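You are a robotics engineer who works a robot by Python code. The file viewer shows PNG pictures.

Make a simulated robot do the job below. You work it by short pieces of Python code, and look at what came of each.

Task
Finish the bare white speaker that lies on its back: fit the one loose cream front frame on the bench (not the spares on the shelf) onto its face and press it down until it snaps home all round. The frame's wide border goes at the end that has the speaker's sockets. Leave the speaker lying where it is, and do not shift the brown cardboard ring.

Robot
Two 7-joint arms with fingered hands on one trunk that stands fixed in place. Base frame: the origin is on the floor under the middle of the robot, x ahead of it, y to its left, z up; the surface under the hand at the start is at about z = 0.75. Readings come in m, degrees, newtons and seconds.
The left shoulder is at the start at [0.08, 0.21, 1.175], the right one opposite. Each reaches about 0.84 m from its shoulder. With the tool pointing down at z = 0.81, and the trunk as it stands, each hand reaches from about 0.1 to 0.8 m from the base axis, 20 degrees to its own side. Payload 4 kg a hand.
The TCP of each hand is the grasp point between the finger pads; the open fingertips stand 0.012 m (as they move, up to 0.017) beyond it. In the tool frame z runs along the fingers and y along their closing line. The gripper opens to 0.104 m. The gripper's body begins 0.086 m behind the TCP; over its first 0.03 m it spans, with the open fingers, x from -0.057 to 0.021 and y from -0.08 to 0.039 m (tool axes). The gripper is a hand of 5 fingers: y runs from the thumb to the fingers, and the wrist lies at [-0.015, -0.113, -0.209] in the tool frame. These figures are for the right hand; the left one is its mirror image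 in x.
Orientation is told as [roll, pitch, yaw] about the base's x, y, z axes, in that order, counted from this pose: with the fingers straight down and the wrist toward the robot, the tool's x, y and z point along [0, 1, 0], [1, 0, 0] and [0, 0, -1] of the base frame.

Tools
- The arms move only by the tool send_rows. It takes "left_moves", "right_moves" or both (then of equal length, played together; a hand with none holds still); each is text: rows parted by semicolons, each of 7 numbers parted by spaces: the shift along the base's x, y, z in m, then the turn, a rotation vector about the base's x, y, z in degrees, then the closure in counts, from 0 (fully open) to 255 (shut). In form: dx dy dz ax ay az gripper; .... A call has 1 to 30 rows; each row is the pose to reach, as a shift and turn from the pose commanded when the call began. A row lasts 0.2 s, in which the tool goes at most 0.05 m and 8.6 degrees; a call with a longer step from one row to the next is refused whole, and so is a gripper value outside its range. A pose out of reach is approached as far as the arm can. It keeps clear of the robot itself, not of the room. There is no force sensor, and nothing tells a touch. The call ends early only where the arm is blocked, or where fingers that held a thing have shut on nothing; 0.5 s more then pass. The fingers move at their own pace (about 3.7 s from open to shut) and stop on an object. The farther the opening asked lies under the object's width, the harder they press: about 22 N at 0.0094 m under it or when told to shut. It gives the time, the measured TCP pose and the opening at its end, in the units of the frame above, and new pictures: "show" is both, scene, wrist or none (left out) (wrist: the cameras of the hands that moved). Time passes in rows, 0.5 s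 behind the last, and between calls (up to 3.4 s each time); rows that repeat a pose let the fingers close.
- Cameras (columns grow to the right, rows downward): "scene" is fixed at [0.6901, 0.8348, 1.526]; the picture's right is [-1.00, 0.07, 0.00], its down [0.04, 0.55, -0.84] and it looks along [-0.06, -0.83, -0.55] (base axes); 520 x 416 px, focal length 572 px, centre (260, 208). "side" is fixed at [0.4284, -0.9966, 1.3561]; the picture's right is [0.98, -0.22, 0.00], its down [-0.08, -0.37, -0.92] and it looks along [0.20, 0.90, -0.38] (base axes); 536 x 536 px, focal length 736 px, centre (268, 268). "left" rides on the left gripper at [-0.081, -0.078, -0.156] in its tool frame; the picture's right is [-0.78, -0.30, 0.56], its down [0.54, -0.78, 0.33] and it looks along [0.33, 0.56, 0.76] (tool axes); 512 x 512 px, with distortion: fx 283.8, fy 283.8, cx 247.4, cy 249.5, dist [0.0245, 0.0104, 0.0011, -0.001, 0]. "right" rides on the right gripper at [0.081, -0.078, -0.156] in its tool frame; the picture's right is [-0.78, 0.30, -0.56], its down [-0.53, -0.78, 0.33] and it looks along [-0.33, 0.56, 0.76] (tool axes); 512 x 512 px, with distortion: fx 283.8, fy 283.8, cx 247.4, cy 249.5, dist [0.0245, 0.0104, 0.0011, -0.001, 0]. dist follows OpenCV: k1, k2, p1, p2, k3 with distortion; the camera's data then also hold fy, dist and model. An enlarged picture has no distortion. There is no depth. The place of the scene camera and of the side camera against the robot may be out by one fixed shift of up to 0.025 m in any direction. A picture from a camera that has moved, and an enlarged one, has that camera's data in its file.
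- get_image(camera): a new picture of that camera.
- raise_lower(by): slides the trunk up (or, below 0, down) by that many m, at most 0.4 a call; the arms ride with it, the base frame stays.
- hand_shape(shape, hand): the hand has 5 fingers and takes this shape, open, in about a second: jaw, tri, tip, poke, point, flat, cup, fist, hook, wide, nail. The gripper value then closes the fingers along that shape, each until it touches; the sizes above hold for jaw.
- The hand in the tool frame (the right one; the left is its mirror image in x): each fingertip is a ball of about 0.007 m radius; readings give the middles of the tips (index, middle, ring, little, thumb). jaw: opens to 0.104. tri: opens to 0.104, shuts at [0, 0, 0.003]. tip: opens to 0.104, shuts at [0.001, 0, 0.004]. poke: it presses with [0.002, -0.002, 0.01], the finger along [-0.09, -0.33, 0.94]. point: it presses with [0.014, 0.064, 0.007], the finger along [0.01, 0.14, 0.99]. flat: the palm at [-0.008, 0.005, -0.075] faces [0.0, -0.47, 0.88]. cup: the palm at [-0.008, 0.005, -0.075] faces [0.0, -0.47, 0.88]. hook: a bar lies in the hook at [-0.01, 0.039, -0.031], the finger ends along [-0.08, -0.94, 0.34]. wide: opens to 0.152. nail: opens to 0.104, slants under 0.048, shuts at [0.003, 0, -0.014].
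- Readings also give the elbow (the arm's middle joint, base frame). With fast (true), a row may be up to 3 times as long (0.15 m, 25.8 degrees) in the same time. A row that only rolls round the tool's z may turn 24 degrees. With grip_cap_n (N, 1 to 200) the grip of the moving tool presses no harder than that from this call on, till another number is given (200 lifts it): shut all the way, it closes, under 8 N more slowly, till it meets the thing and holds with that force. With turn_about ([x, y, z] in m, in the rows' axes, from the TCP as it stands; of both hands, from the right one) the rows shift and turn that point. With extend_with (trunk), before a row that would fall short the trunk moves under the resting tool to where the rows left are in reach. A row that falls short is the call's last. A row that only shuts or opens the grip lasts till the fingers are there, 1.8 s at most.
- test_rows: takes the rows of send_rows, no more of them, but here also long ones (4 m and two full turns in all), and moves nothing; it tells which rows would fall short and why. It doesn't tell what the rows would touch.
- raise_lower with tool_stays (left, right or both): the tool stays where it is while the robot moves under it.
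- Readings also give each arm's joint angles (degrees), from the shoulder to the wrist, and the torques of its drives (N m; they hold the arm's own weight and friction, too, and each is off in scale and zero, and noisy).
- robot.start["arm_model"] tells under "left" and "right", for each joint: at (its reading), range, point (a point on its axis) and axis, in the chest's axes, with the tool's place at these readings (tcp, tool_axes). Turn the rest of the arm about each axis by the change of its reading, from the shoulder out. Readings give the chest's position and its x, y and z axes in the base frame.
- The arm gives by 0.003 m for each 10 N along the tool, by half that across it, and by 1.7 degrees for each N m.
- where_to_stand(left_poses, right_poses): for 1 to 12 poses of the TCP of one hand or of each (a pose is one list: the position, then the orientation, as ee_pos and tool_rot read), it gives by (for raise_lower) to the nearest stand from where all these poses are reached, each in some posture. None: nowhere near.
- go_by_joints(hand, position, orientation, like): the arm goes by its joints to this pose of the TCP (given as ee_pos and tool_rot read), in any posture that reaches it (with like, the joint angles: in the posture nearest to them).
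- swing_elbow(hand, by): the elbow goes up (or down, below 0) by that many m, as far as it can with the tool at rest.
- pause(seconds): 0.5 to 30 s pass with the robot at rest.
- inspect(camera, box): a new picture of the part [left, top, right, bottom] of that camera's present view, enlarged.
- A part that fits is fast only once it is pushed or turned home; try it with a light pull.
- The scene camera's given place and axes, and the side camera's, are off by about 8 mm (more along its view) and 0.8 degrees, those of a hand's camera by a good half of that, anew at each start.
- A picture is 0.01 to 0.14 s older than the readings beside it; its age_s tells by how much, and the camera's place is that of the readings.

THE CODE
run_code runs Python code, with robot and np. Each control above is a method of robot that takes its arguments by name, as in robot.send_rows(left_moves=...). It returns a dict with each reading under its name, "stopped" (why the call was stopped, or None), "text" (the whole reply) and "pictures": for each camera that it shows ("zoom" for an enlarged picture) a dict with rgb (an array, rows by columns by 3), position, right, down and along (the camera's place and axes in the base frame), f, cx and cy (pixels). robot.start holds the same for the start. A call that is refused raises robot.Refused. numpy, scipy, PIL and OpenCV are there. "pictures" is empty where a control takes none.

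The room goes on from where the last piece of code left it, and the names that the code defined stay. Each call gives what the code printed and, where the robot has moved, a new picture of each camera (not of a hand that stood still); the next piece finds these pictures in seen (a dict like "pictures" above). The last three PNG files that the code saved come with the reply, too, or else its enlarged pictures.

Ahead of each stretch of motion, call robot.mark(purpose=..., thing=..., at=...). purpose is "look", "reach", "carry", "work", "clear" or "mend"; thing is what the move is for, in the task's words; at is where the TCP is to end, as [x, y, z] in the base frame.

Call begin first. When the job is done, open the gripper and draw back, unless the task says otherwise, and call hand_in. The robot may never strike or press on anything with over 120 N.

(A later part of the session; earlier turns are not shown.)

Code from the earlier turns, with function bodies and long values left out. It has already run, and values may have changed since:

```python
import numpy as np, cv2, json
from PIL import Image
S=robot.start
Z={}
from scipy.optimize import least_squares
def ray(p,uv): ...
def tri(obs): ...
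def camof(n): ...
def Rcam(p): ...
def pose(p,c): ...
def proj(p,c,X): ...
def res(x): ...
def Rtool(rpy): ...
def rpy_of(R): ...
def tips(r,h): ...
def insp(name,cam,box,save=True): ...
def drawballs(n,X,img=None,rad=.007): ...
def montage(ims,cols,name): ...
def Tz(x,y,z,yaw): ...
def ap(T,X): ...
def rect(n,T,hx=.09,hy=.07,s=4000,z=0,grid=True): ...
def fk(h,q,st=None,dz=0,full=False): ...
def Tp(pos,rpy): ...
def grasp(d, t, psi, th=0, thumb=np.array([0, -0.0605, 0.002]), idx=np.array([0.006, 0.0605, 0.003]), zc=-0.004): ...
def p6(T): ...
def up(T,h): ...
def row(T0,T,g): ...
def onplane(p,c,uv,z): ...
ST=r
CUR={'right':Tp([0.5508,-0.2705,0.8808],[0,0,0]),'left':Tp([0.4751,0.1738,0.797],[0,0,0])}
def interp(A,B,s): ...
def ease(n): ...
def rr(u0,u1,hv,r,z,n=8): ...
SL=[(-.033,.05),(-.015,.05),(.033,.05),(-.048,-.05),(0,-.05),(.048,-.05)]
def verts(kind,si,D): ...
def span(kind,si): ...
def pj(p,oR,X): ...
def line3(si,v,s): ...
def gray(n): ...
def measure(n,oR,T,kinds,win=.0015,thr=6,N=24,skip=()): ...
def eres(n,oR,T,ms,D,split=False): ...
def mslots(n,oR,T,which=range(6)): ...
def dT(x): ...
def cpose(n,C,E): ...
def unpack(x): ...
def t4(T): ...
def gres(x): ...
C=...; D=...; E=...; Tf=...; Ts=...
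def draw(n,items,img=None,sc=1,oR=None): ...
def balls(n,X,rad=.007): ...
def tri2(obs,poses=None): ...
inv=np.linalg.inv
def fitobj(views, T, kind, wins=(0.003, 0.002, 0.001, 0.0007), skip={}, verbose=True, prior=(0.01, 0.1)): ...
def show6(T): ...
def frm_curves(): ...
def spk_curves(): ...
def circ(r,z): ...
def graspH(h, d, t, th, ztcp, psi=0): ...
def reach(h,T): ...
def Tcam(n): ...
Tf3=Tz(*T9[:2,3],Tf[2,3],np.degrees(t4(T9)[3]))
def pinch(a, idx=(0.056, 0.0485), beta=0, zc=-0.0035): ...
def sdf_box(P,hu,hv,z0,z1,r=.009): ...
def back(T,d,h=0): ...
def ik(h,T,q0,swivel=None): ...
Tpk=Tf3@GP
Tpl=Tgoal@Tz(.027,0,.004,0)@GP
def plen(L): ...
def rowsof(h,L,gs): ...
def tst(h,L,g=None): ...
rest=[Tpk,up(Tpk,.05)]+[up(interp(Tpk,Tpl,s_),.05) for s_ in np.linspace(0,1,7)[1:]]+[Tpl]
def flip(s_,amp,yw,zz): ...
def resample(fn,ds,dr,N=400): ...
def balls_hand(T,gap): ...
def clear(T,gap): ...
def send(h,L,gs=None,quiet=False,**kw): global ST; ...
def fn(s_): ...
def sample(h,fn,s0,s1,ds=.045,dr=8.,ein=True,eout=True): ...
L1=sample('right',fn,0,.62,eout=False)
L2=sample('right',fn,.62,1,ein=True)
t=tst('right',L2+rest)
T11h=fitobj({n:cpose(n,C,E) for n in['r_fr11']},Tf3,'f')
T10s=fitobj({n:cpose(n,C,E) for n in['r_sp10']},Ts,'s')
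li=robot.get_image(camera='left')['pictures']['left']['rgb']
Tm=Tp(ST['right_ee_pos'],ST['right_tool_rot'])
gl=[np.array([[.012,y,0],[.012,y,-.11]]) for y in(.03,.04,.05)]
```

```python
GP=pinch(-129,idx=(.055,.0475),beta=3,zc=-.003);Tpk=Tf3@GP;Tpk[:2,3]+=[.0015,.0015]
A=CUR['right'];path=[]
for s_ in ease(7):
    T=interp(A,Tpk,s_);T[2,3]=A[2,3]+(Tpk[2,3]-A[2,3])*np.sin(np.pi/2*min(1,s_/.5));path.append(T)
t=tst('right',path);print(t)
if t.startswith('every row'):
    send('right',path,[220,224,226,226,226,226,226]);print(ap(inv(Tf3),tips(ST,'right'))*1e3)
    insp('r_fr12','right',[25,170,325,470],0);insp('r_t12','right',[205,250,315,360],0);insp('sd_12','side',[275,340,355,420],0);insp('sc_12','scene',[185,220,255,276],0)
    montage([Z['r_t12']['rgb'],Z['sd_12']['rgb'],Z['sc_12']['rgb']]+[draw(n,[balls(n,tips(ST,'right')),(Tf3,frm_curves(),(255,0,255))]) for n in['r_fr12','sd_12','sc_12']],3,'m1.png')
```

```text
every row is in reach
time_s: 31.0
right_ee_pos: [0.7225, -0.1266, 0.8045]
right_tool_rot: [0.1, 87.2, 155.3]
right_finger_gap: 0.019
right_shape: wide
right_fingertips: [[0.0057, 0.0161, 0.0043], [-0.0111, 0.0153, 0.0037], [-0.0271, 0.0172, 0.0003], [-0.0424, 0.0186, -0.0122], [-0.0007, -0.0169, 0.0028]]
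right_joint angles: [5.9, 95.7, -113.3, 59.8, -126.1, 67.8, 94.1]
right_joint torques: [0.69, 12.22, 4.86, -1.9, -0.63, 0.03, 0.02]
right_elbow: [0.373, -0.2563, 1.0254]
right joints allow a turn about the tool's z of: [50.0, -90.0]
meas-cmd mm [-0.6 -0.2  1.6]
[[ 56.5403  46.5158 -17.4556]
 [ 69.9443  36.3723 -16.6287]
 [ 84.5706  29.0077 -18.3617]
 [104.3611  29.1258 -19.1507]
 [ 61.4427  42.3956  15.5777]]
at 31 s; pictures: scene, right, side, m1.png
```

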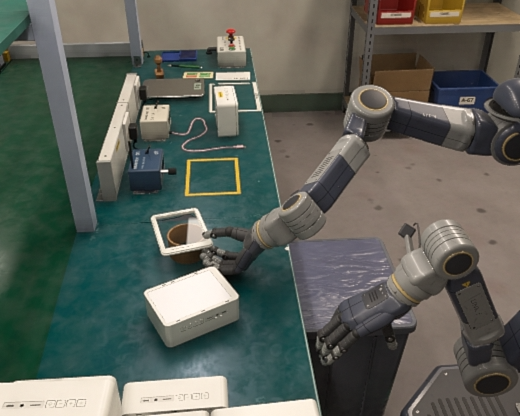

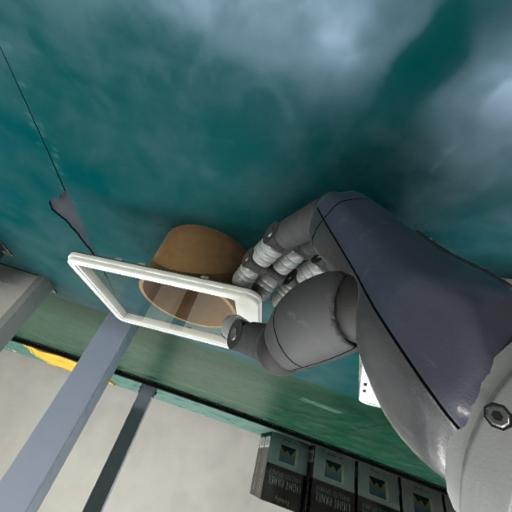

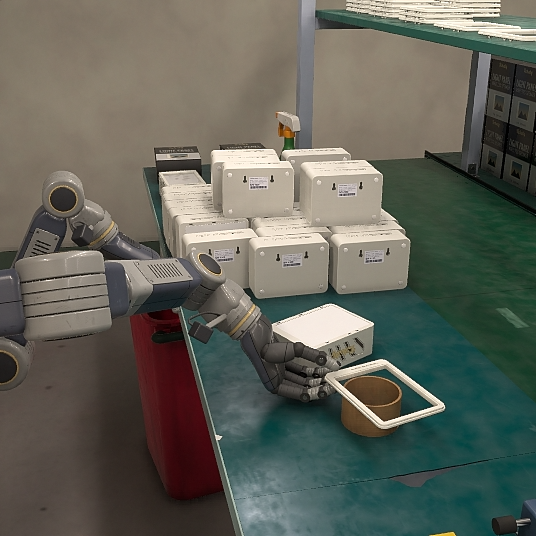

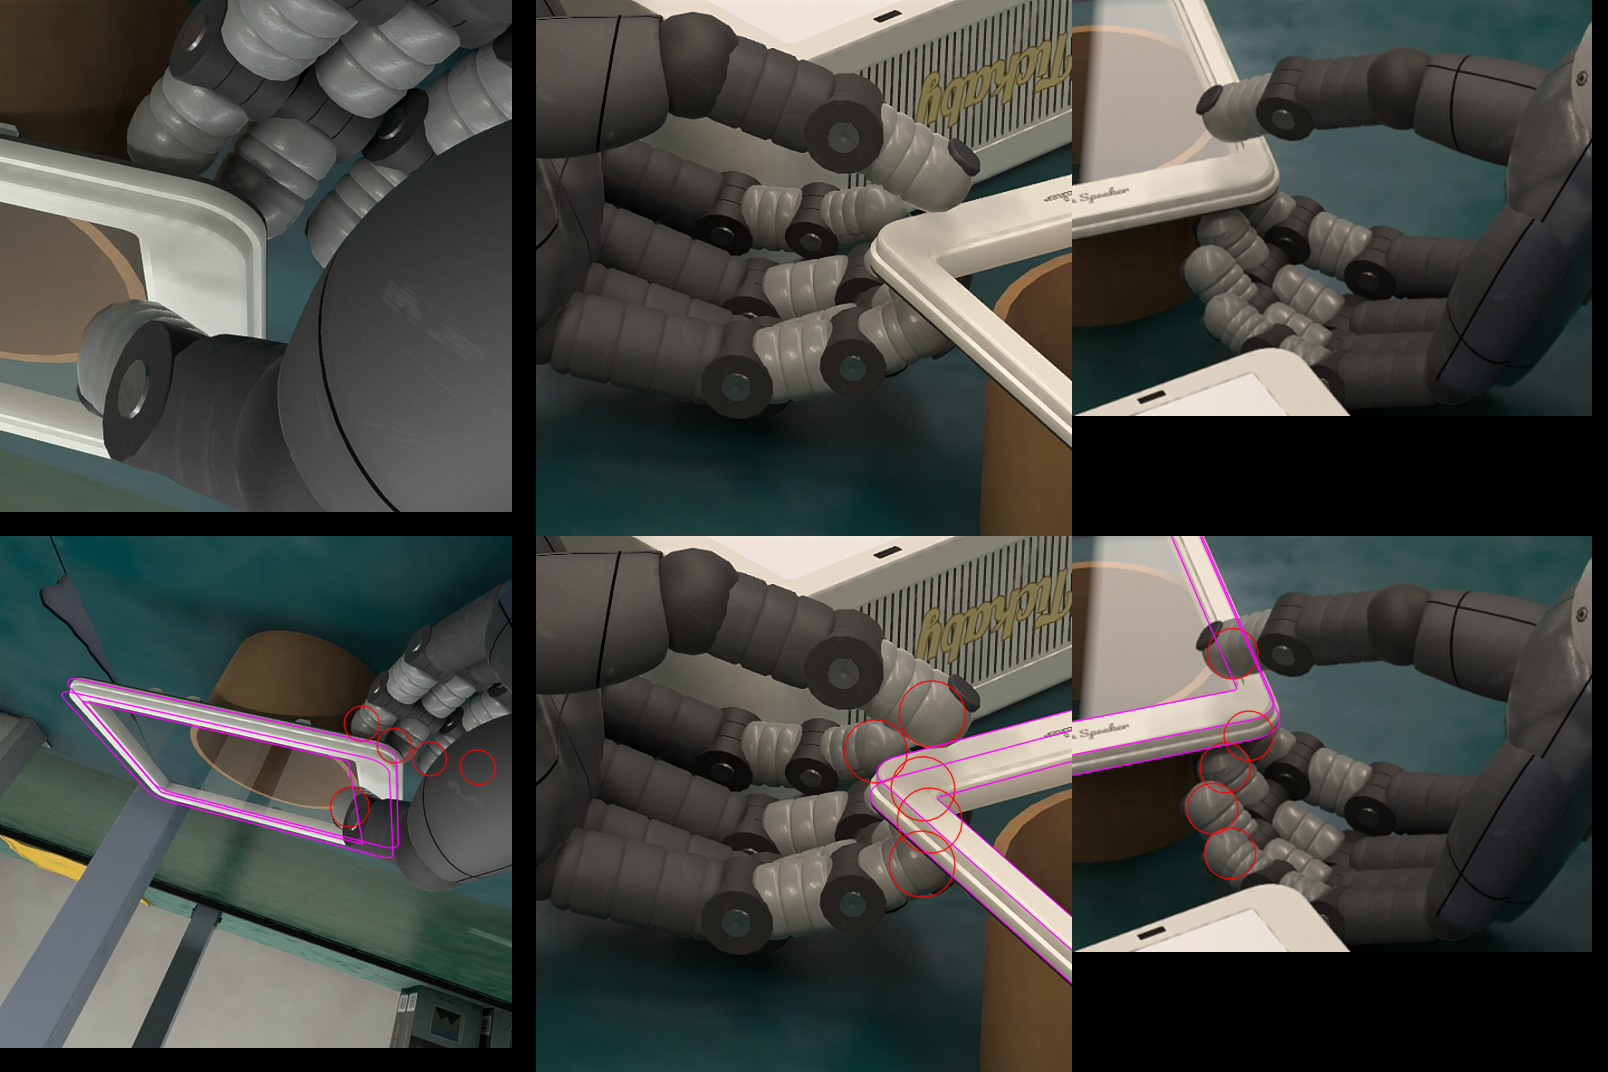

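```python
GP=pinch(-129,idx=(.0535,.047),beta=1.5,zc=-.0045);Tpk=Tf3@GP;Tpk[:2,3]+=[.0015,.0015]
A=CUR['right']
send('right',[interp(A,Tpk,.5),Tpk,Tpk],[232,238,255],grip_cap_n=18);print(ap(inv(Tf3),tips(ST,'right'))*1e3)
insp('r_fr13','right',[25,170,325,470],0);insp('r_t13','right',[205,250,315,360],0);insp('sd_13t','side',[275,340,355,420],0);insp('sc_13t','scene',[185,220,255,276],0);insp('sd_13','side',[310,315,455,460],0);insp('sc_13','scene',[135,190,235,270],0)
T13=fitobj({n:cpose(n,C,E) for n in['sd_13','sc_13']},Tf3,'f');print('frame moved',show6(inv(Tf3)@T13))
T13h=fitobj({n:cpose(n,C,E) for n in['r_fr13']},T13,'f');print(show6(inv(T13)@T13h))
montage([Z['r_t13']['rgb'],Z['sd_13t']['rgb'],Z['sc_13t']['rgb']],3,'m1.png')
```

```text
time_s: 33.2
right_ee_pos: [0.724, -0.1273, 0.8021]
right_tool_rot: [4.7, 88.2, 160.1]
right_finger_gap: 0.0075
right_shape: wide
right_fingertips: [[0.0072, 0.0095, 0.0033], [-0.0116, 0.0109, 0.004], [-0.0263, 0.0059, 0.0007], [-0.0431, 0.0085, -0.012], [0.0006, -0.0051, 0.0002]]
right_joint angles: [5.8, 95.3, -114.1, 60.0, -127.5, 67.6, 95.2]
right_joint torques: [0.89, 11.42, 3.93, -2.45, -0.54, 0.15, 0.05]
right_elbow: [0.378, -0.2609, 1.0198]
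right joints allow a turn about the tool's z of: [50.0, -90.0]
meas-cmd mm [0.  0.4 0.8]
[[ 54.6215  46.5607 -13.1453]
 [ 68.854   34.2657 -14.615 ]
 [ 82.2862  27.4893  -9.5519]
 [103.3794  26.913  -11.7963]
 [ 61.4488  44.4571   1.5275]]
   sd_13 [('fo', 0, 20, -0.5), ('fo', 2, 8, 0.8), ('fo', 3, 6, 0.5), ('fi', 0, 23, 0.1), ('fi', 2, 6, 1.3)]
   sc_13 [('fo', 0, 23, 0.9), ('fo', 1, 24, 0.1), ('fo', 2, 22, -0.1), ('fo', 3, 24, -0.5), ('fi', 0, 23, -0.5), ('fi', 2, 20, -0.1), ('fi', 3, 24, 0.2)]
frame moved [-0.89  1.18  1.68 -2.35  1.   -0.93]
   r_fr13 [('fo', 0, 5, -0.7), ('fo', 1, 24, 0.2), ('fo', 2, 24, -0.0), ('fo', 3, 24, 0.0), ('fi', 0, 16, 0.3), ('fi', 1, 22, -0.3), ('fi', 2, 24, -0.0), ('fi', 3, 24, -0.0)]
[ 2.74 -0.93  0.59 -0.28  2.19  0.26]
at 33 s; pictures: scene, right, side, m1.png
```

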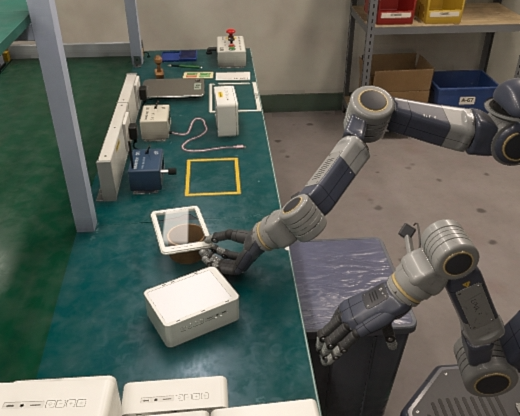

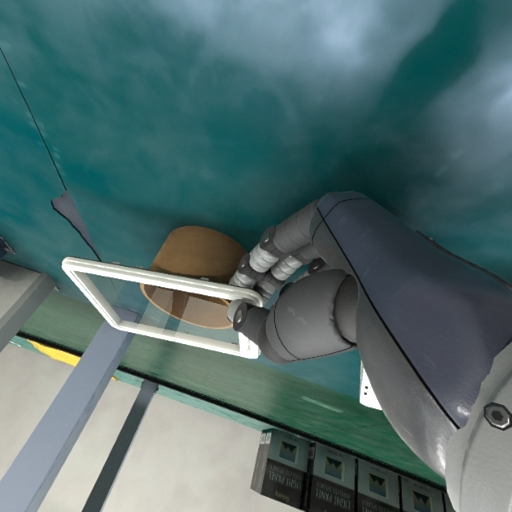

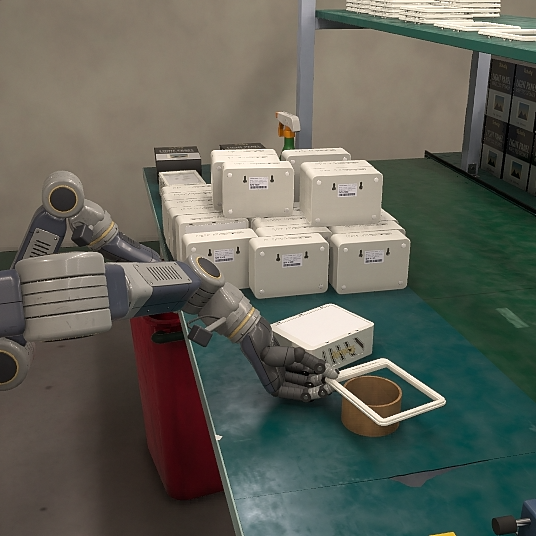

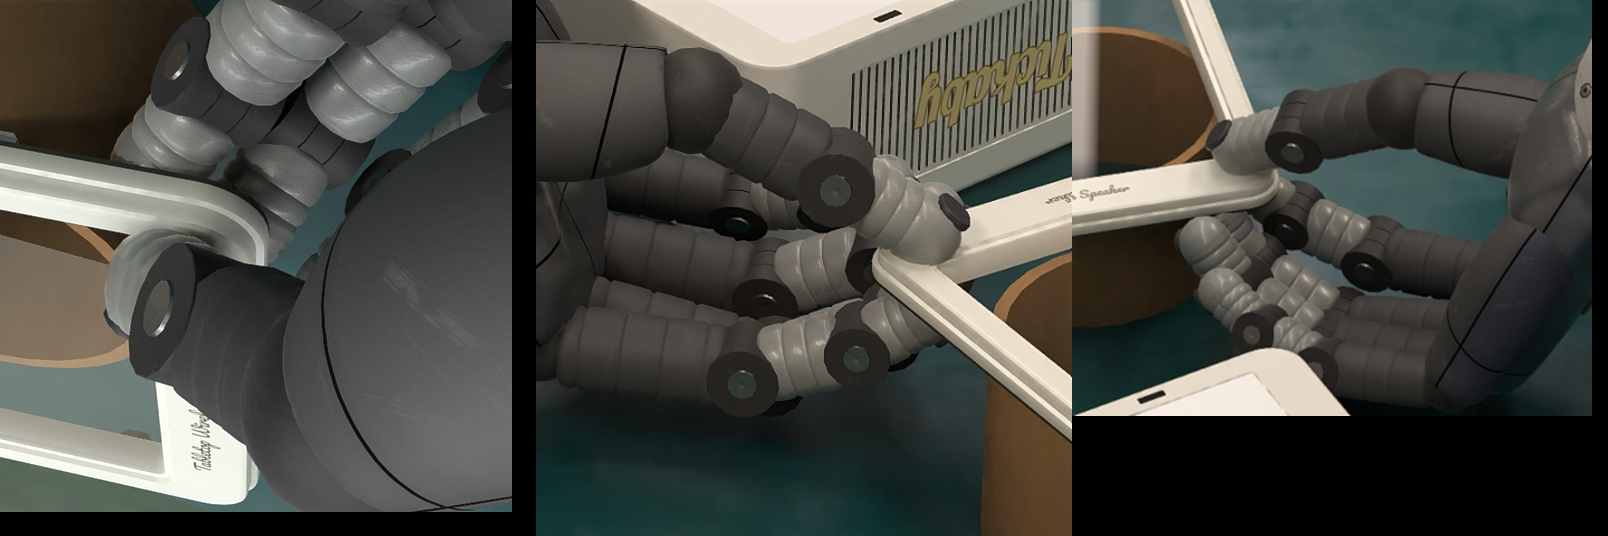

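```python
K13=inv(Tcam('r_fr13'))@T13h
robot.mark(purpose='carry',thing='cream front frame onto the speaker face',at=[float(v) for v in Tpl[:3,3]])
A=CUR['right'];path=[up(A,.035*s_) for s_ in ease(6)]
send('right',path)
insp('r_fr14','right',[25,170,325,470],0);insp('sd_14','side',[310,300,455,445],0);insp('sc_14','scene',[135,180,235,260],0)
T14h=fitobj({n:cpose(n,C,E) for n in['r_fr14']},Tcam('r_fr14')@K13,'f',wins=(.005,.004,.003,.002,.001,.0007));K14=inv(Tcam('r_fr14'))@T14h;print('in hand change',show6(inv(K13)@K14))
T14=fitobj({n:cpose(n,C,E) for n in['sd_14','sc_14']},T14h,'f');print('frame moved',show6(inv(Tf3)@T14))
montage([draw(n,[(T,frm_curves(),(255,0,255))]) for n,T in [('r_fr14',T14h),('sd_14',T14),('sc_14',T14)]],3,'m1.png')
```

```text
time_s: 34.7
right_ee_pos: [0.7242, -0.1276, 0.8374]
right_tool_rot: [2.7, 88.1, 158.0]
right_finger_gap: 0.007
right_shape: wide
right_fingertips: [[0.0072, 0.0095, 0.0033], [-0.0116, 0.0109, 0.004], [-0.0263, 0.0059, 0.0007], [-0.0431, 0.0085, -0.012], [0.0006, -0.0051, 0.0002]]
right_joint angles: [6.6, 99.0, -111.8, 61.1, -124.7, 69.6, 92.1]
right_joint torques: [0.81, 12.94, 4.6, -2.26, -0.72, 0.11, -0.02]
right_elbow: [0.3714, -0.2629, 1.0372]
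right joints allow a turn about the tool's z of: [50.0, -150.0]
meas-cmd mm [0.2 0.1 1.1]
   r_fr14 [('fo', 2, 23, 0.8), ('fi', 0, 16, 0.1), ('fi', 1, 23, -0.1), ('fi', 2, 24, -1.4), ('fi', 3, 24, 0.0)]
in hand change [ 3.75 14.66  5.69  0.55 -3.6   1.62]
   sd_14 [('fo', 3, 20, -0.3), ('fi', 0, 9, -0.1), ('fi', 2, 24, -0.0), ('fi', 3, 20, 0.5)]
   sc_14 [('fo', 0, 12, 0.2), ('fo', 1, 7, -0.2), ('fi', 1, 18, -0.0)]
frame moved [ 3.18 15.67 42.88 -5.3   0.23 -0.52]
at 35 s; pictures: scene, right, side, m1.png
```

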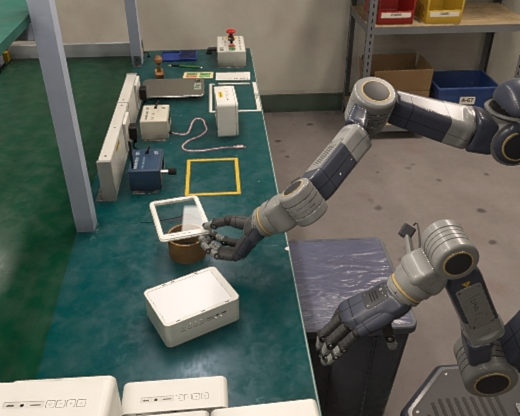

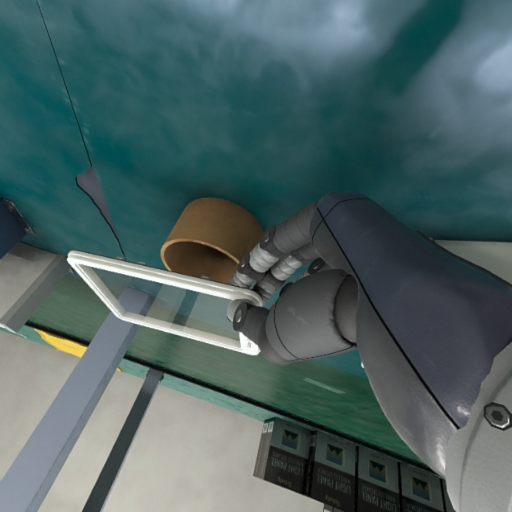

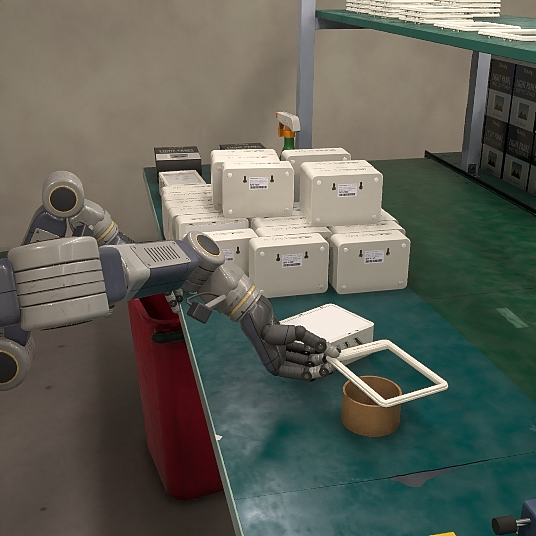

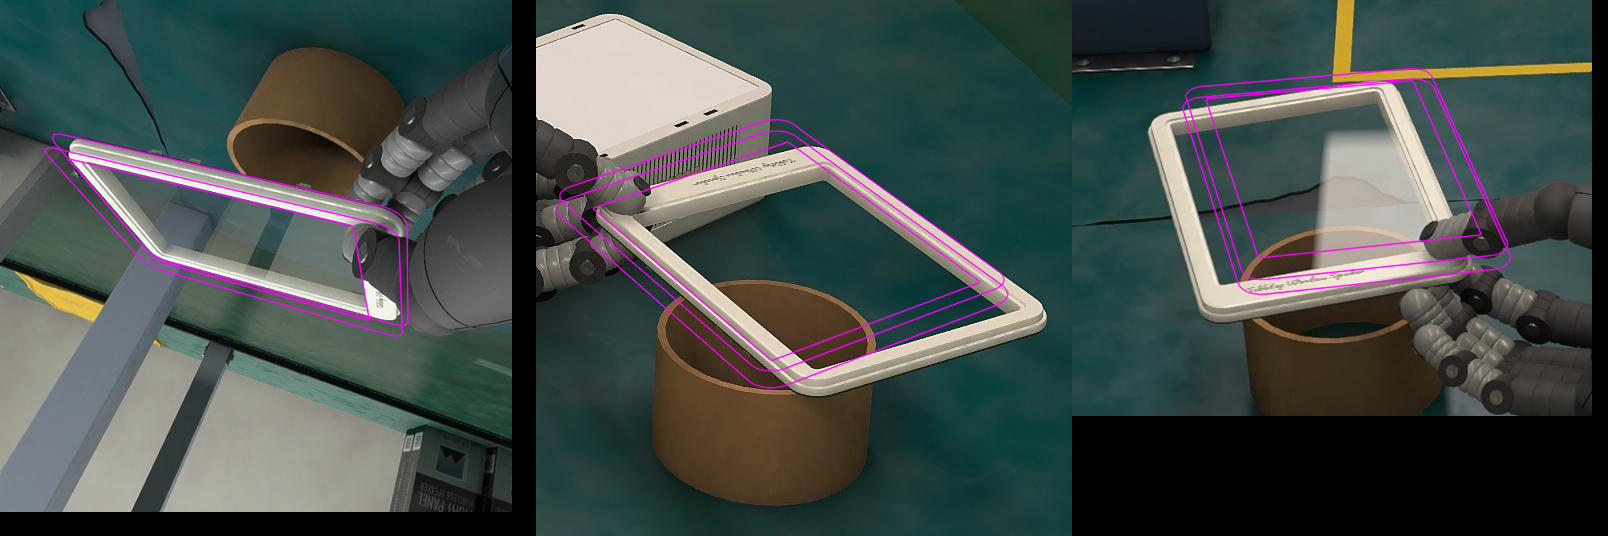

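```python
def score(views,T):
    return sum(int((np.abs(e)<1).sum()) for n,oR in views.items() for e in eres(n,oR,T,measure(n,oR,T,['fo','fi'],.0007),D,True))
def multi(names,inits,**kw):
    views={n:cpose(n,C,E) for n in names};best=None
    for T0 in inits:
        try: T=fitobj(views,T0,'f',verbose=False,**kw)
        except Exception as e: continue
        sc=score(views,T)
        if best is None or sc>best[0]: best=(sc,T)
    print('inliers',best[0]);return fitobj(views,best[1],'f',wins=(.001,.0007))
PV=Tz(.061,.043,-.0035,0)
def pivots(T,rx=(0,),ry=(0,),rz=(0,)): return [T@PV@dT(np.r_[0,0,0,np.radians([a,b,c])])@inv(PV) for a in rx for b in ry for c in rz]
T14=multi(['sd_14','sc_14'],pivots(up(Tf3,.033),(-2,0,2),(-2,0,2)));print('frame moved',show6(inv(Tf3)@T14))
T14h=multi(['r_fr14'],[T14,T14@Tz(.002,-.001,0,0)],wins=(.002,.001,.0007));K14=inv(Tcam('r_fr14'))@T14h;print(show6(inv(T14)@T14h))
print(ap(inv(T14),tips(ST,'right'))*1e3)
montage([draw(n,[(T,frm_curves(),(255,0,255)),(Tf,[circ(.0405,-.007)],(0,255,0))]) for n,T in [('r_fr14',T14h),('sd_14',T14),('sc_14',T14)]],3,'m1.png')
oR=cpose('r_fr11',C,E)
for uv in [(108,164),(125,168),(398,230),(417,234),(97,171),(131,174)]:
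    p=Z['r_tab'];d=oR[1]@np.array([(uv[0]+.5-p['cx'])/p['f'],(uv[1]+.5-p['cy'])/p['f'],1]);o=ap(inv(T11h),oR[0])[0];d=T11h[:3,:3].T@d;print('tab',(o+d*(.0508-o[1])/d[1])*1e3)
```

```text
inliers 354
   sd_14 [('fo', 0, 20, 0.0), ('fo', 1, 24, 0.0), ('fo', 2, 24, 0.1), ('fo', 3, 24, 0.0), ('fi', 0, 23, 0.0), ('fi', 1, 24, -0.2), ('fi', 2, 24, 0.2), ('fi', 3, 24, 0.0)]
   sc_14 [('fo', 0, 23, 0.3), ('fo', 1, 24, 0.2), ('fo', 2, 22, 0.3), ('fo', 3, 24, -0.7), ('fi', 0, 22, -0.0), ('fi', 1, 24, -0.0), ('fi', 2, 6, 0.2), ('fi', 3, 24, -0.2)]
frame moved [-1.36  0.28 33.65 -0.57  0.19 -0.56]
inliers 154
   r_fr14 [('fo', 1, 24, 0.2), ('fo', 2, 24, 0.0), ('fo', 3, 24, 0.0), ('fi', 0, 15, -0.0), ('fi', 1, 22, -0.2), ('fi', 2, 24, 0.0), ('fi', 3, 24, 0.0)]
[ 1.62 -0.07 -0.16  0.02  0.18 -0.27]
[[ 55.2443  46.8353 -10.8596]
 [ 69.5824  34.6705 -12.385 ]
 [ 83.0418  27.947   -7.3233]
 [104.1504  27.5629  -9.4611]
 [ 62.0111  44.6282   3.8261]]
tab [-17.0086  50.8    -10.3007]
tab [-14.1211  50.8    -10.2669]
tab [ 30.2782  50.8    -10.0969]
tab [ 33.2289  50.8    -10.1351]
tab [-17.9917  50.8     -8.754 ]
tab [-12.6916  50.8     -9.5063]
at 35 s; pictures: m1.png
```

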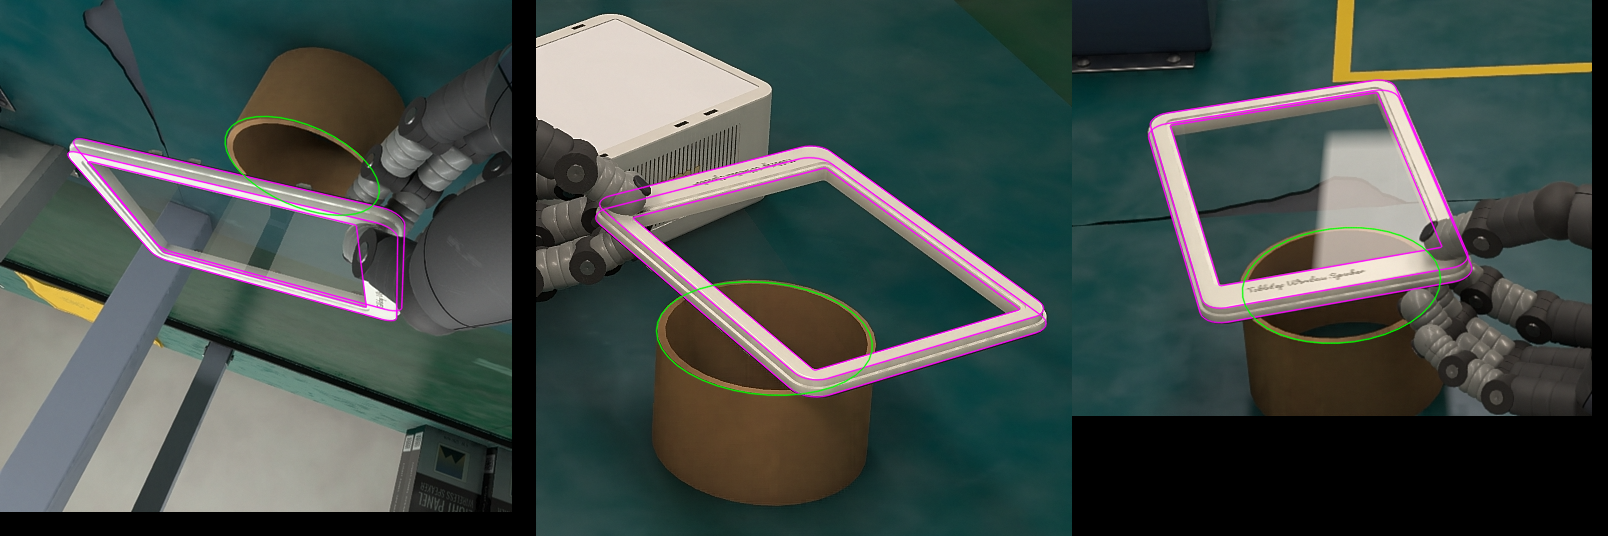

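```python
H=inv(CUR['right'])@T14
Tlay=Ts@Tz(.028,0,.0102,0)
Tpl=Tlay@inv(H);B=Ts@Tz(.031,0,.018,0)@inv(H);A=CUR['right']
def fn(s_):
    T=interp(A,B,s_);T[2,3]=A[2,3]+(B[2,3]-A[2,3])*s_**3;T[0,3]-=.015*np.sin(np.pi*s_);return T
L=sample('right',fn,0,1,dr=6.5);print(len(L),reach('right',Tpl))
print([clear(T,.004)[1].round(3) for T in L])
t=tst('right',L+[Tpl]);print(t)
if t.startswith('every row'):
    robot.mark(purpose='carry',thing='cream front frame onto the speaker face',at=[float(v) for v in Tpl[:3,3]])
    send('right',L)
    insp('r_fr15','right',[25,150,325,450],0);insp('sd_15','side',[245,280,385,420],0);insp('sc_15','scene',[135,250,275,362],0);insp('l_15','left',[200,0,400,200],0)
    T15=multi(['sd_15','sc_15'],pivots(CUR['right']@H,(-1,1),(-1,1)),wins=(.002,.0015,.001));print('rel speaker',show6(inv(Ts)@T15))
    montage([draw(n,[(T15,frm_curves(),(255,0,255)),(Ts,spk_curves(),(255,0,0))]) for n in ['r_fr15','sd_15','sc_15','l_15']],2,'m1.png')
```

```text
18 0.5597
[np.float64(0.023), np.float64(0.03), np.float64(0.028), np.float64(0.028), np.float64(0.03), np.float64(0.033), np.float64(0.032), np.float64(0.033), np.float64(0.034), np.float64(0.033), np.float64(0.031), np.float64(0.029), np.float64(0.026), np.float64(0.021), np.float64(0.015), np.float64(0.011), np.float64(0.008), np.float64(0.006)]
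every row is in reach
time_s: 38.7
right_ee_pos: [0.6905, -0.0496, 0.8216]
right_tool_rot: [0.7, 88.0, -101.2]
right_finger_gap: 0.0067
right_shape: wide
right_fingertips: [[0.0052, 0.0109, 0.003], [-0.0117, 0.0096, 0.0029], [-0.0263, 0.0059, 0.0007], [-0.0431, 0.0085, -0.012], [0.0006, -0.0051, 0.0002]]
right_joint angles: [23.0, 82.5, -81.3, 38.6, -53.5, 68.9, -72.8]
right_joint torques: [1.37, 13.56, 4.73, 1.34, 0.64, -0.44, 0.1]
right_elbow: [0.3456, -0.3432, 0.942]
right joints allow a turn about the tool's z of: [20.0, -80.0]
meas-cmd mm [-0.1 -0.4  0.4]
inliers 79
   sd_15 [('fo', 2, 13, -0.1), ('fi', 1, 24, -0.2), ('fi', 2, 5, 0.2), ('fi', 3, 13, -0.5)]
   sc_15 [('fo', 0, 11, 0.4), ('fo', 1, 15, 0.4), ('fo', 2, 5, 0.7), ('fo', 3, 13, 0.0), ('fi', 0, 9, -0.1), ('fi', 2, 17, 0.3)]
rel speaker [32.14 -0.09 16.65  0.37 -1.53 -2.05]
at 39 s; pictures: scene, right, side, m1.png
```

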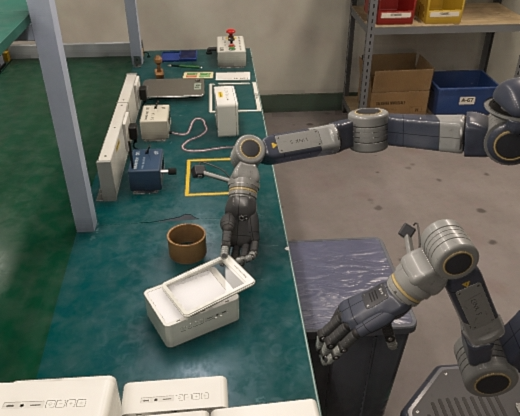

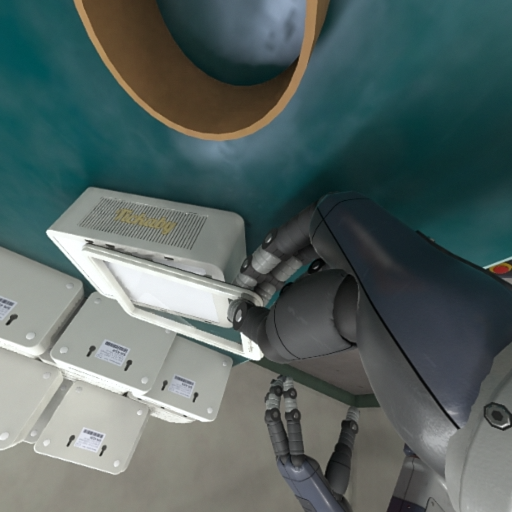

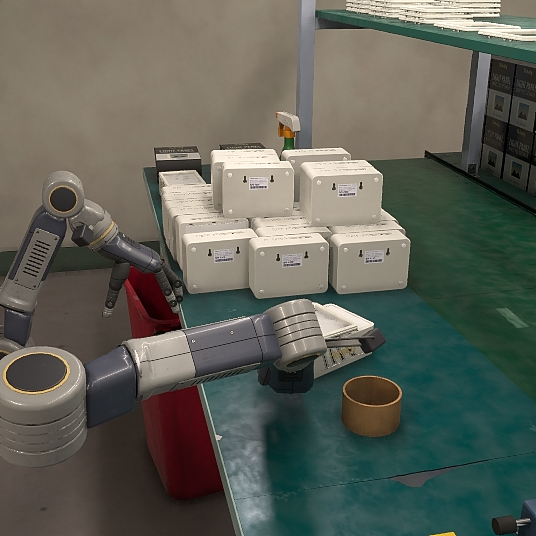

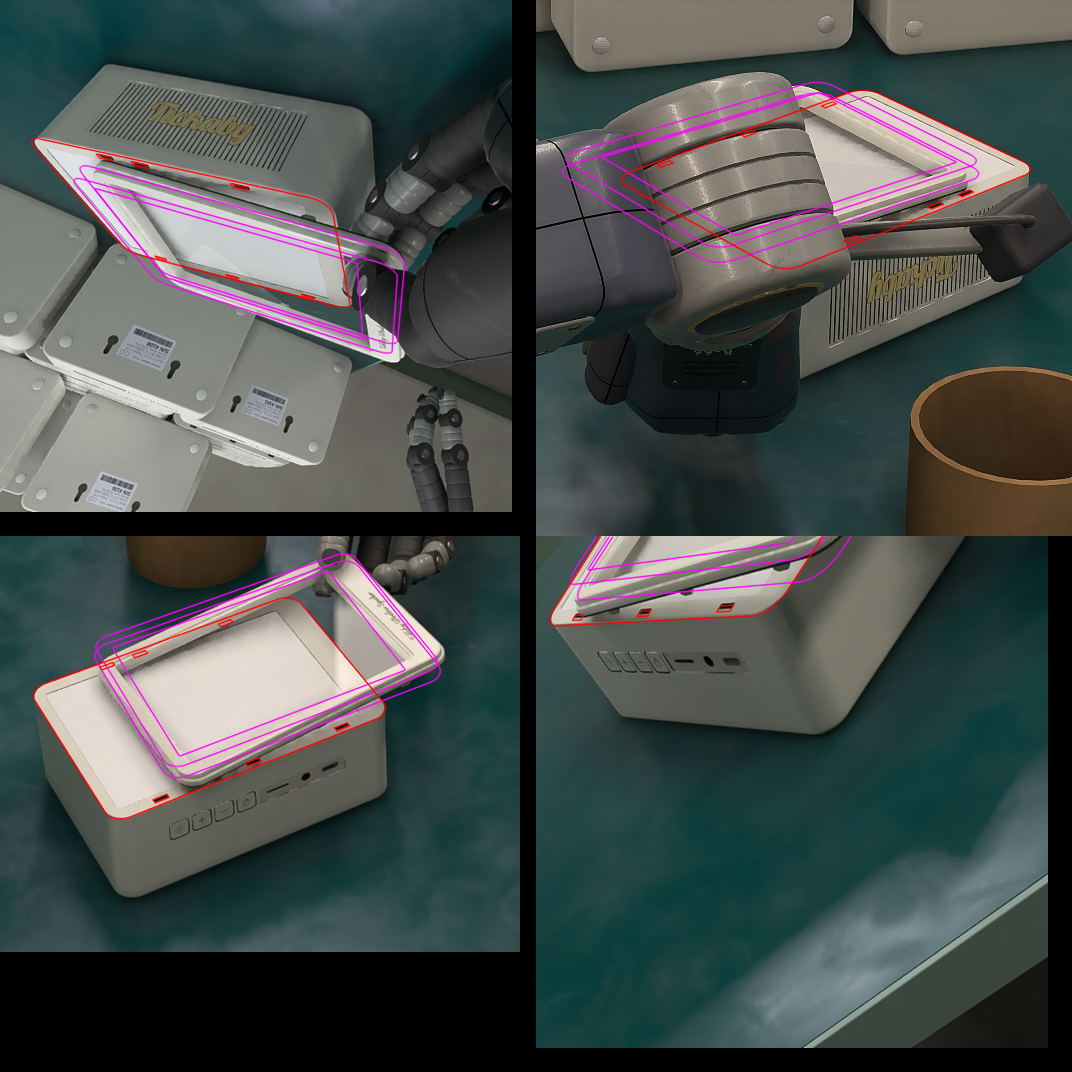

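```python
def big(name,cam,box,nx=2,ny=2):
    # stitched enlargement: tiles are re-projected into one pinhole picture
    p0=insp(name,cam,box,0);k=max(nx,ny);Hh,W=p0['rgb'].shape[:2];out=cv2.resize(p0['rgb'],(W*k,Hh*k),interpolation=cv2.INTER_CUBIC)
    p=dict(p0);p['f']=p0['f']*k;p['cx']=p0['cx']*k;p['cy']=p0['cy']*k
    xs=np.linspace(box[0],box[2],nx+1);ys=np.linspace(box[1],box[3],ny+1);lim=S['pictures'][cam]['rgb'].shape
    for i in range(nx):
        for j in range(ny):
            t=robot.inspect(camera=cam,box=[int(max(0,xs[i]-2)),int(max(0,ys[j]-2)),int(min(lim[1],xs[i+1]+2)),int(min(lim[0],ys[j+1]+2))])['pictures']['zoom']
            a=p['f']/t['f'];M=np.array([[a,0,p['cx']-.5-a*(t['cx']-.5)],[0,a,p['cy']-.5-a*(t['cy']-.5)]])
            w=cv2.warpAffine(t['rgb'],M,(W*k,Hh*k),flags=cv2.INTER_CUBIC);m=cv2.erode(cv2.warpAffine(np.ones(t['rgb'].shape[:2],np.uint8),M,(W*k,Hh*k),flags=cv2.INTER_NEAREST),np.ones((5,5)))>0
            g=out[m].mean(0)/w[m].mean(0);out[m]=np.clip(w[m]*g,0,255)
    p['rgb']=out;p.pop('g',None);Z[name]=p;return p
big('sc_15b','scene',[138,245,263,345]);big('r_15b','right',[40,170,275,405])
insp('sd_15b','side',[305,295,380,370],0);insp('l_15b','left',[200,0,330,130],0)
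Image.fromarray(Z['sc_15b']['rgb']).save('m1.png');Image.fromarray(Z['r_15b']['rgb']).save('m2.png');montage([Z['sd_15b']['rgb'],Z['l_15b']['rgb']],2,'m3.png')
```

```text
at 39 s; pictures: m1.png, m2.png, m3.png
```

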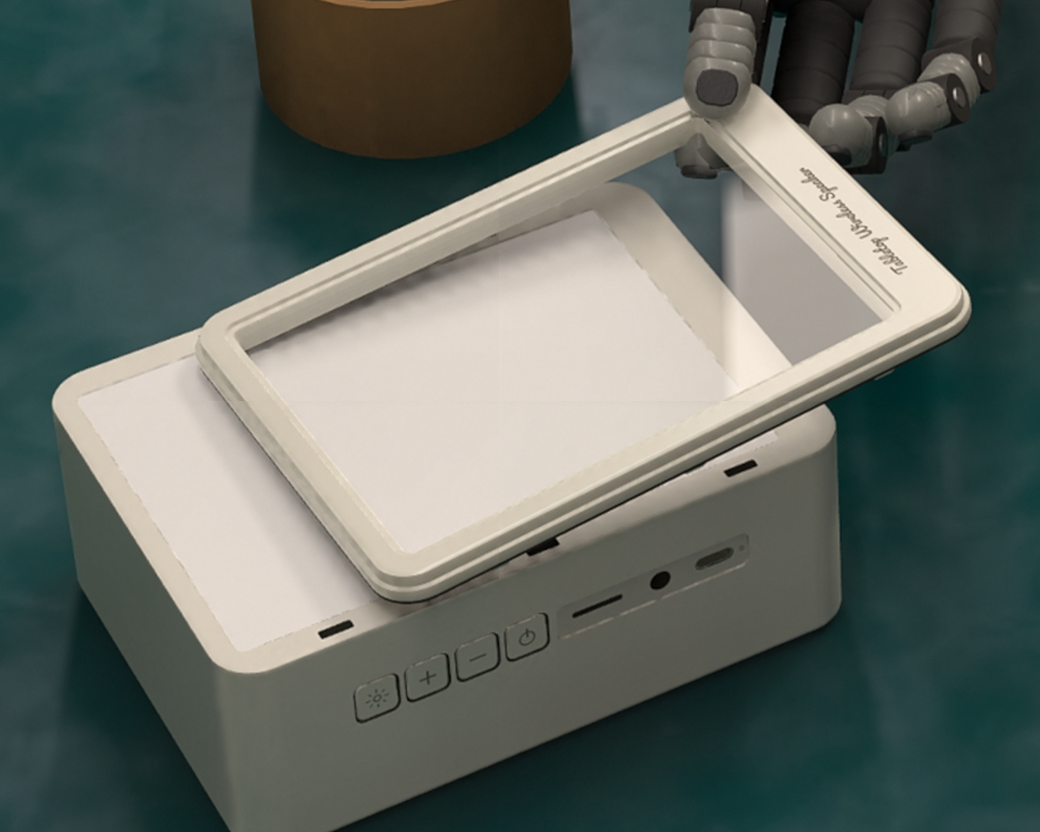

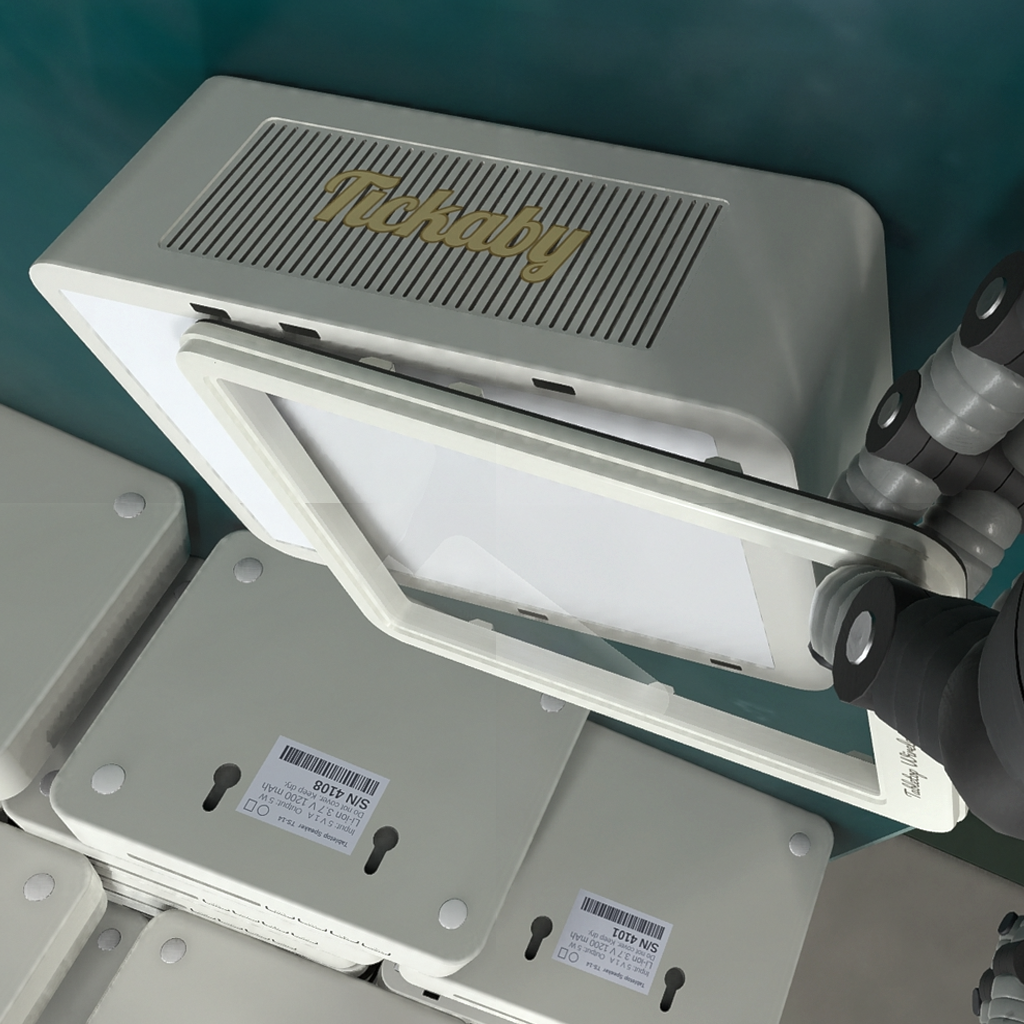

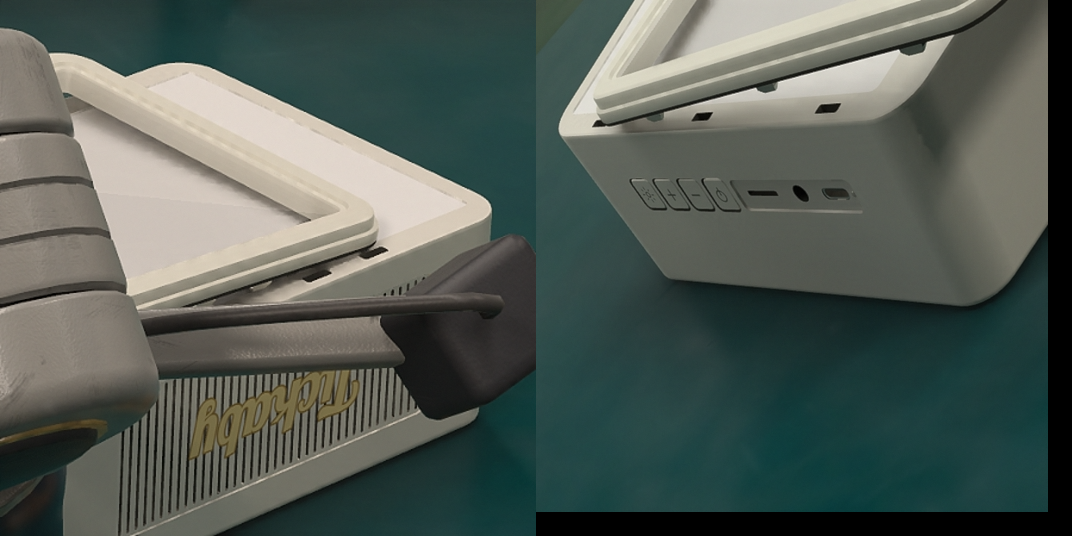

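```python
def fitobj(views,T,kind,wins=(.003,.002,.001,.0007),skip={},verbose=True,prior=(.01,.1),thr=6,pts=None):
    for win in wins:
        ms={}
        for n,oR in views.items():
            ms[n]=(measure(n,oR,T,['st','sb'],win,thr=2.5,skip=skip.get(n,()))+mslots(n,oR,T)) if kind=='s' else measure(n,oR,T,['fo','fi'],win,thr=thr,skip=skip.get(n,()))
        def f(x):
            e=np.concatenate([eres(n,views[n],T@dT(x),ms[n],D) for n in views])/max(1,win/.001)
            r=[np.sign(e)*np.sqrt(np.log1p(e*e)),x[:3]/prior[0],x[3:]/prior[1]]
            for n,X,uv in (pts or []): r.append((pj(Z[n],views[n],ap(T@dT(x),X))[0][0]-uv)/2)
            return np.concatenate(r)
        T=T@dT(least_squares(f,np.zeros(6),x_scale=.001).x)
    if verbose:
        for n in views: print('  ',n,[(m[0],m[1],len(e),round(float(np.median(e)),1)) for m,e in zip(ms[n],eres(n,views[n],T,ms[n],D,True))])
    return T
def reg(n,prior=(.002,.004),skip=(),wins=(.003,.002,.001,.0007)):
    oR=cpose(n,C,E);T=fitobj({n:oR},Ts,'s',prior=prior,skip={n:skip},wins=wins);print('  reg',n,show6(inv(Ts)@T));M=Ts@inv(T)
    return ap(M,oR[0])[0],M[:3,:3]@oR[1]
V={n:reg(n) for n in['r_15b','l_15b']};reg('sc_15b');V['sc_15b']=cpose('sc_15b',C,E);V['sd_15b']=cpose('sd_15b',C,E)
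tabs=[('r_15b',[u,v*1.005+.0005,-.0102],uv) for (u,v),uv in zip(SL,[(378,359),(465,383),(724,459),(483,622),(660,684),(856,752)])]
tabs+=[('l_15b',[u,v*1.005-.0005,-.0102],uv) for (u,v),uv in zip(SL[3:],[(120,121),(231,92),(376,54)])]
T0=Ts@Tz(.031,0,.014,0)
so=least_squares(lambda x:np.concatenate([pj(Z[n],V[n],ap(T0@dT(x),X))[0][0]-uv for n,X,uv in tabs]),np.zeros(6),x_scale=.001);T15=T0@dT(so.x);print('by clips',show6(inv(Ts)@T15),so.fun.round(1))
T15=fitobj(V,T15,'f',wins=(.0015,.001,.0007),thr=8);print('by edges',show6(inv(Ts)@T15))
print((ap(inv(Ts)@T15,[[u,v*1.005,-.0102] for u,v in SL])*1e3).round(1))
print(ap(inv(Ts),tips(ST,'right'))*1e3)
Image.fromarray(draw('r_15b',[(T15,frm_curves(),(255,0,255)),(Ts,spk_curves(),(255,0,0))],oR=V['r_15b'])).save('m1.png')
Image.fromarray(draw('sc_15b',[(T15,frm_curves(),(255,0,255)),(Ts,spk_curves(),(255,0,0))],oR=V['sc_15b'])).save('m2.png')
```

```text
r_15b [('st', 0, 20, -0.2), ('st', 1, 24, -0.0), ('st', 2, 24, 0.0), ('st', 3, 21, -0.1), ('sb', 0, 18, -0.1), ('sb', 2, 24, -0.1), ('slot', 2, 2, -2.4), ('slot', 4, 2, -1.2), ('slot', 5, 2, -1.1)]
  reg r_15b [ 1.16  0.67 -0.31  0.05 -0.05 -0.01]
   l_15b [('st', 0, 5, -0.2), ('st', 1, 10, 0.1), ('st', 3, 24, 0.2), ('sb', 0, 4, 0.1), ('sb', 3, 24, -0.0), ('slot', 4, 2, 1.4), ('slot', 5, 2, 1.4)]
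  reg l_15b [ 0.95  0.12  0.8   0.38 -0.02 -0.05]
   sc_15b [('st', 0, 21, -0.1), ('st', 1, 24, -0.0), ('st', 2, 10, -0.1), ('st', 3, 22, 0.1), ('sb', 1, 23, 0.1), ('sb', 3, 22, 0.0), ('slot', 3, 2, 0.6), ('slot', 4, 2, 1.9), ('slot', 5, 2, 0.3)]
  reg sc_15b [ 0.44  1.17 -1.2   0.    0.02  0.12]
by clips [32.69 -1.91 15.63 -2.5  -4.85  1.79] [-0.4 -0.8  0.9  0.9 -1.2 -0.4 -2.3 -1.1  0.8  0.   2.3  1.3 -0.4  0.   0.1  0.  -0.1  0.4]
   r_15b [('fo', 1, 7, 1.1), ('fo', 2, 24, 0.8), ('fo', 3, 24, -0.4), ('fi', 0, 15, 2.0), ('fi', 1, 23, 0.0), ('fi', 3, 23, -0.3)]
   l_15b [('fo', 3, 24, -1.3), ('fi', 1, 5, -0.1), ('fi', 3, 7, -0.8)]
   sc_15b [('fo', 0, 24, -1.0), ('fo', 1, 24, 0.2), ('fo', 2, 22, 0.5), ('fo', 3, 24, -0.1), ('fi', 0, 23, 0.0), ('fi', 2, 18, 0.4), ('fi', 3, 5, -0.1)]
   sd_15b [('fo', 1, 4, 0.4), ('fo', 2, 13, -0.1), ('fi', 1, 23, -0.2), ('fi', 2, 5, 0.2)]
by edges [33.18 -1.91 15.41 -2.5  -4.76  1.94]
[[ -0.4  46.7   0.3]
 [ 17.5  47.3   1.8]
 [ 65.3  49.    5.7]
 [-12.2 -54.2   3.6]
 [ 35.6 -52.5   7.5]
 [ 83.4 -50.8  11.5]]
[[ 88.2855  46.3255   5.0031]
 [101.5686  35.8761   6.2986]
 [114.3004  28.4335  10.0669]
 [135.4061  28.0256   7.9045]
 [ 93.2877  45.2215  21.0891]]
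at 39 s; pictures: m1.png, m2.png
```

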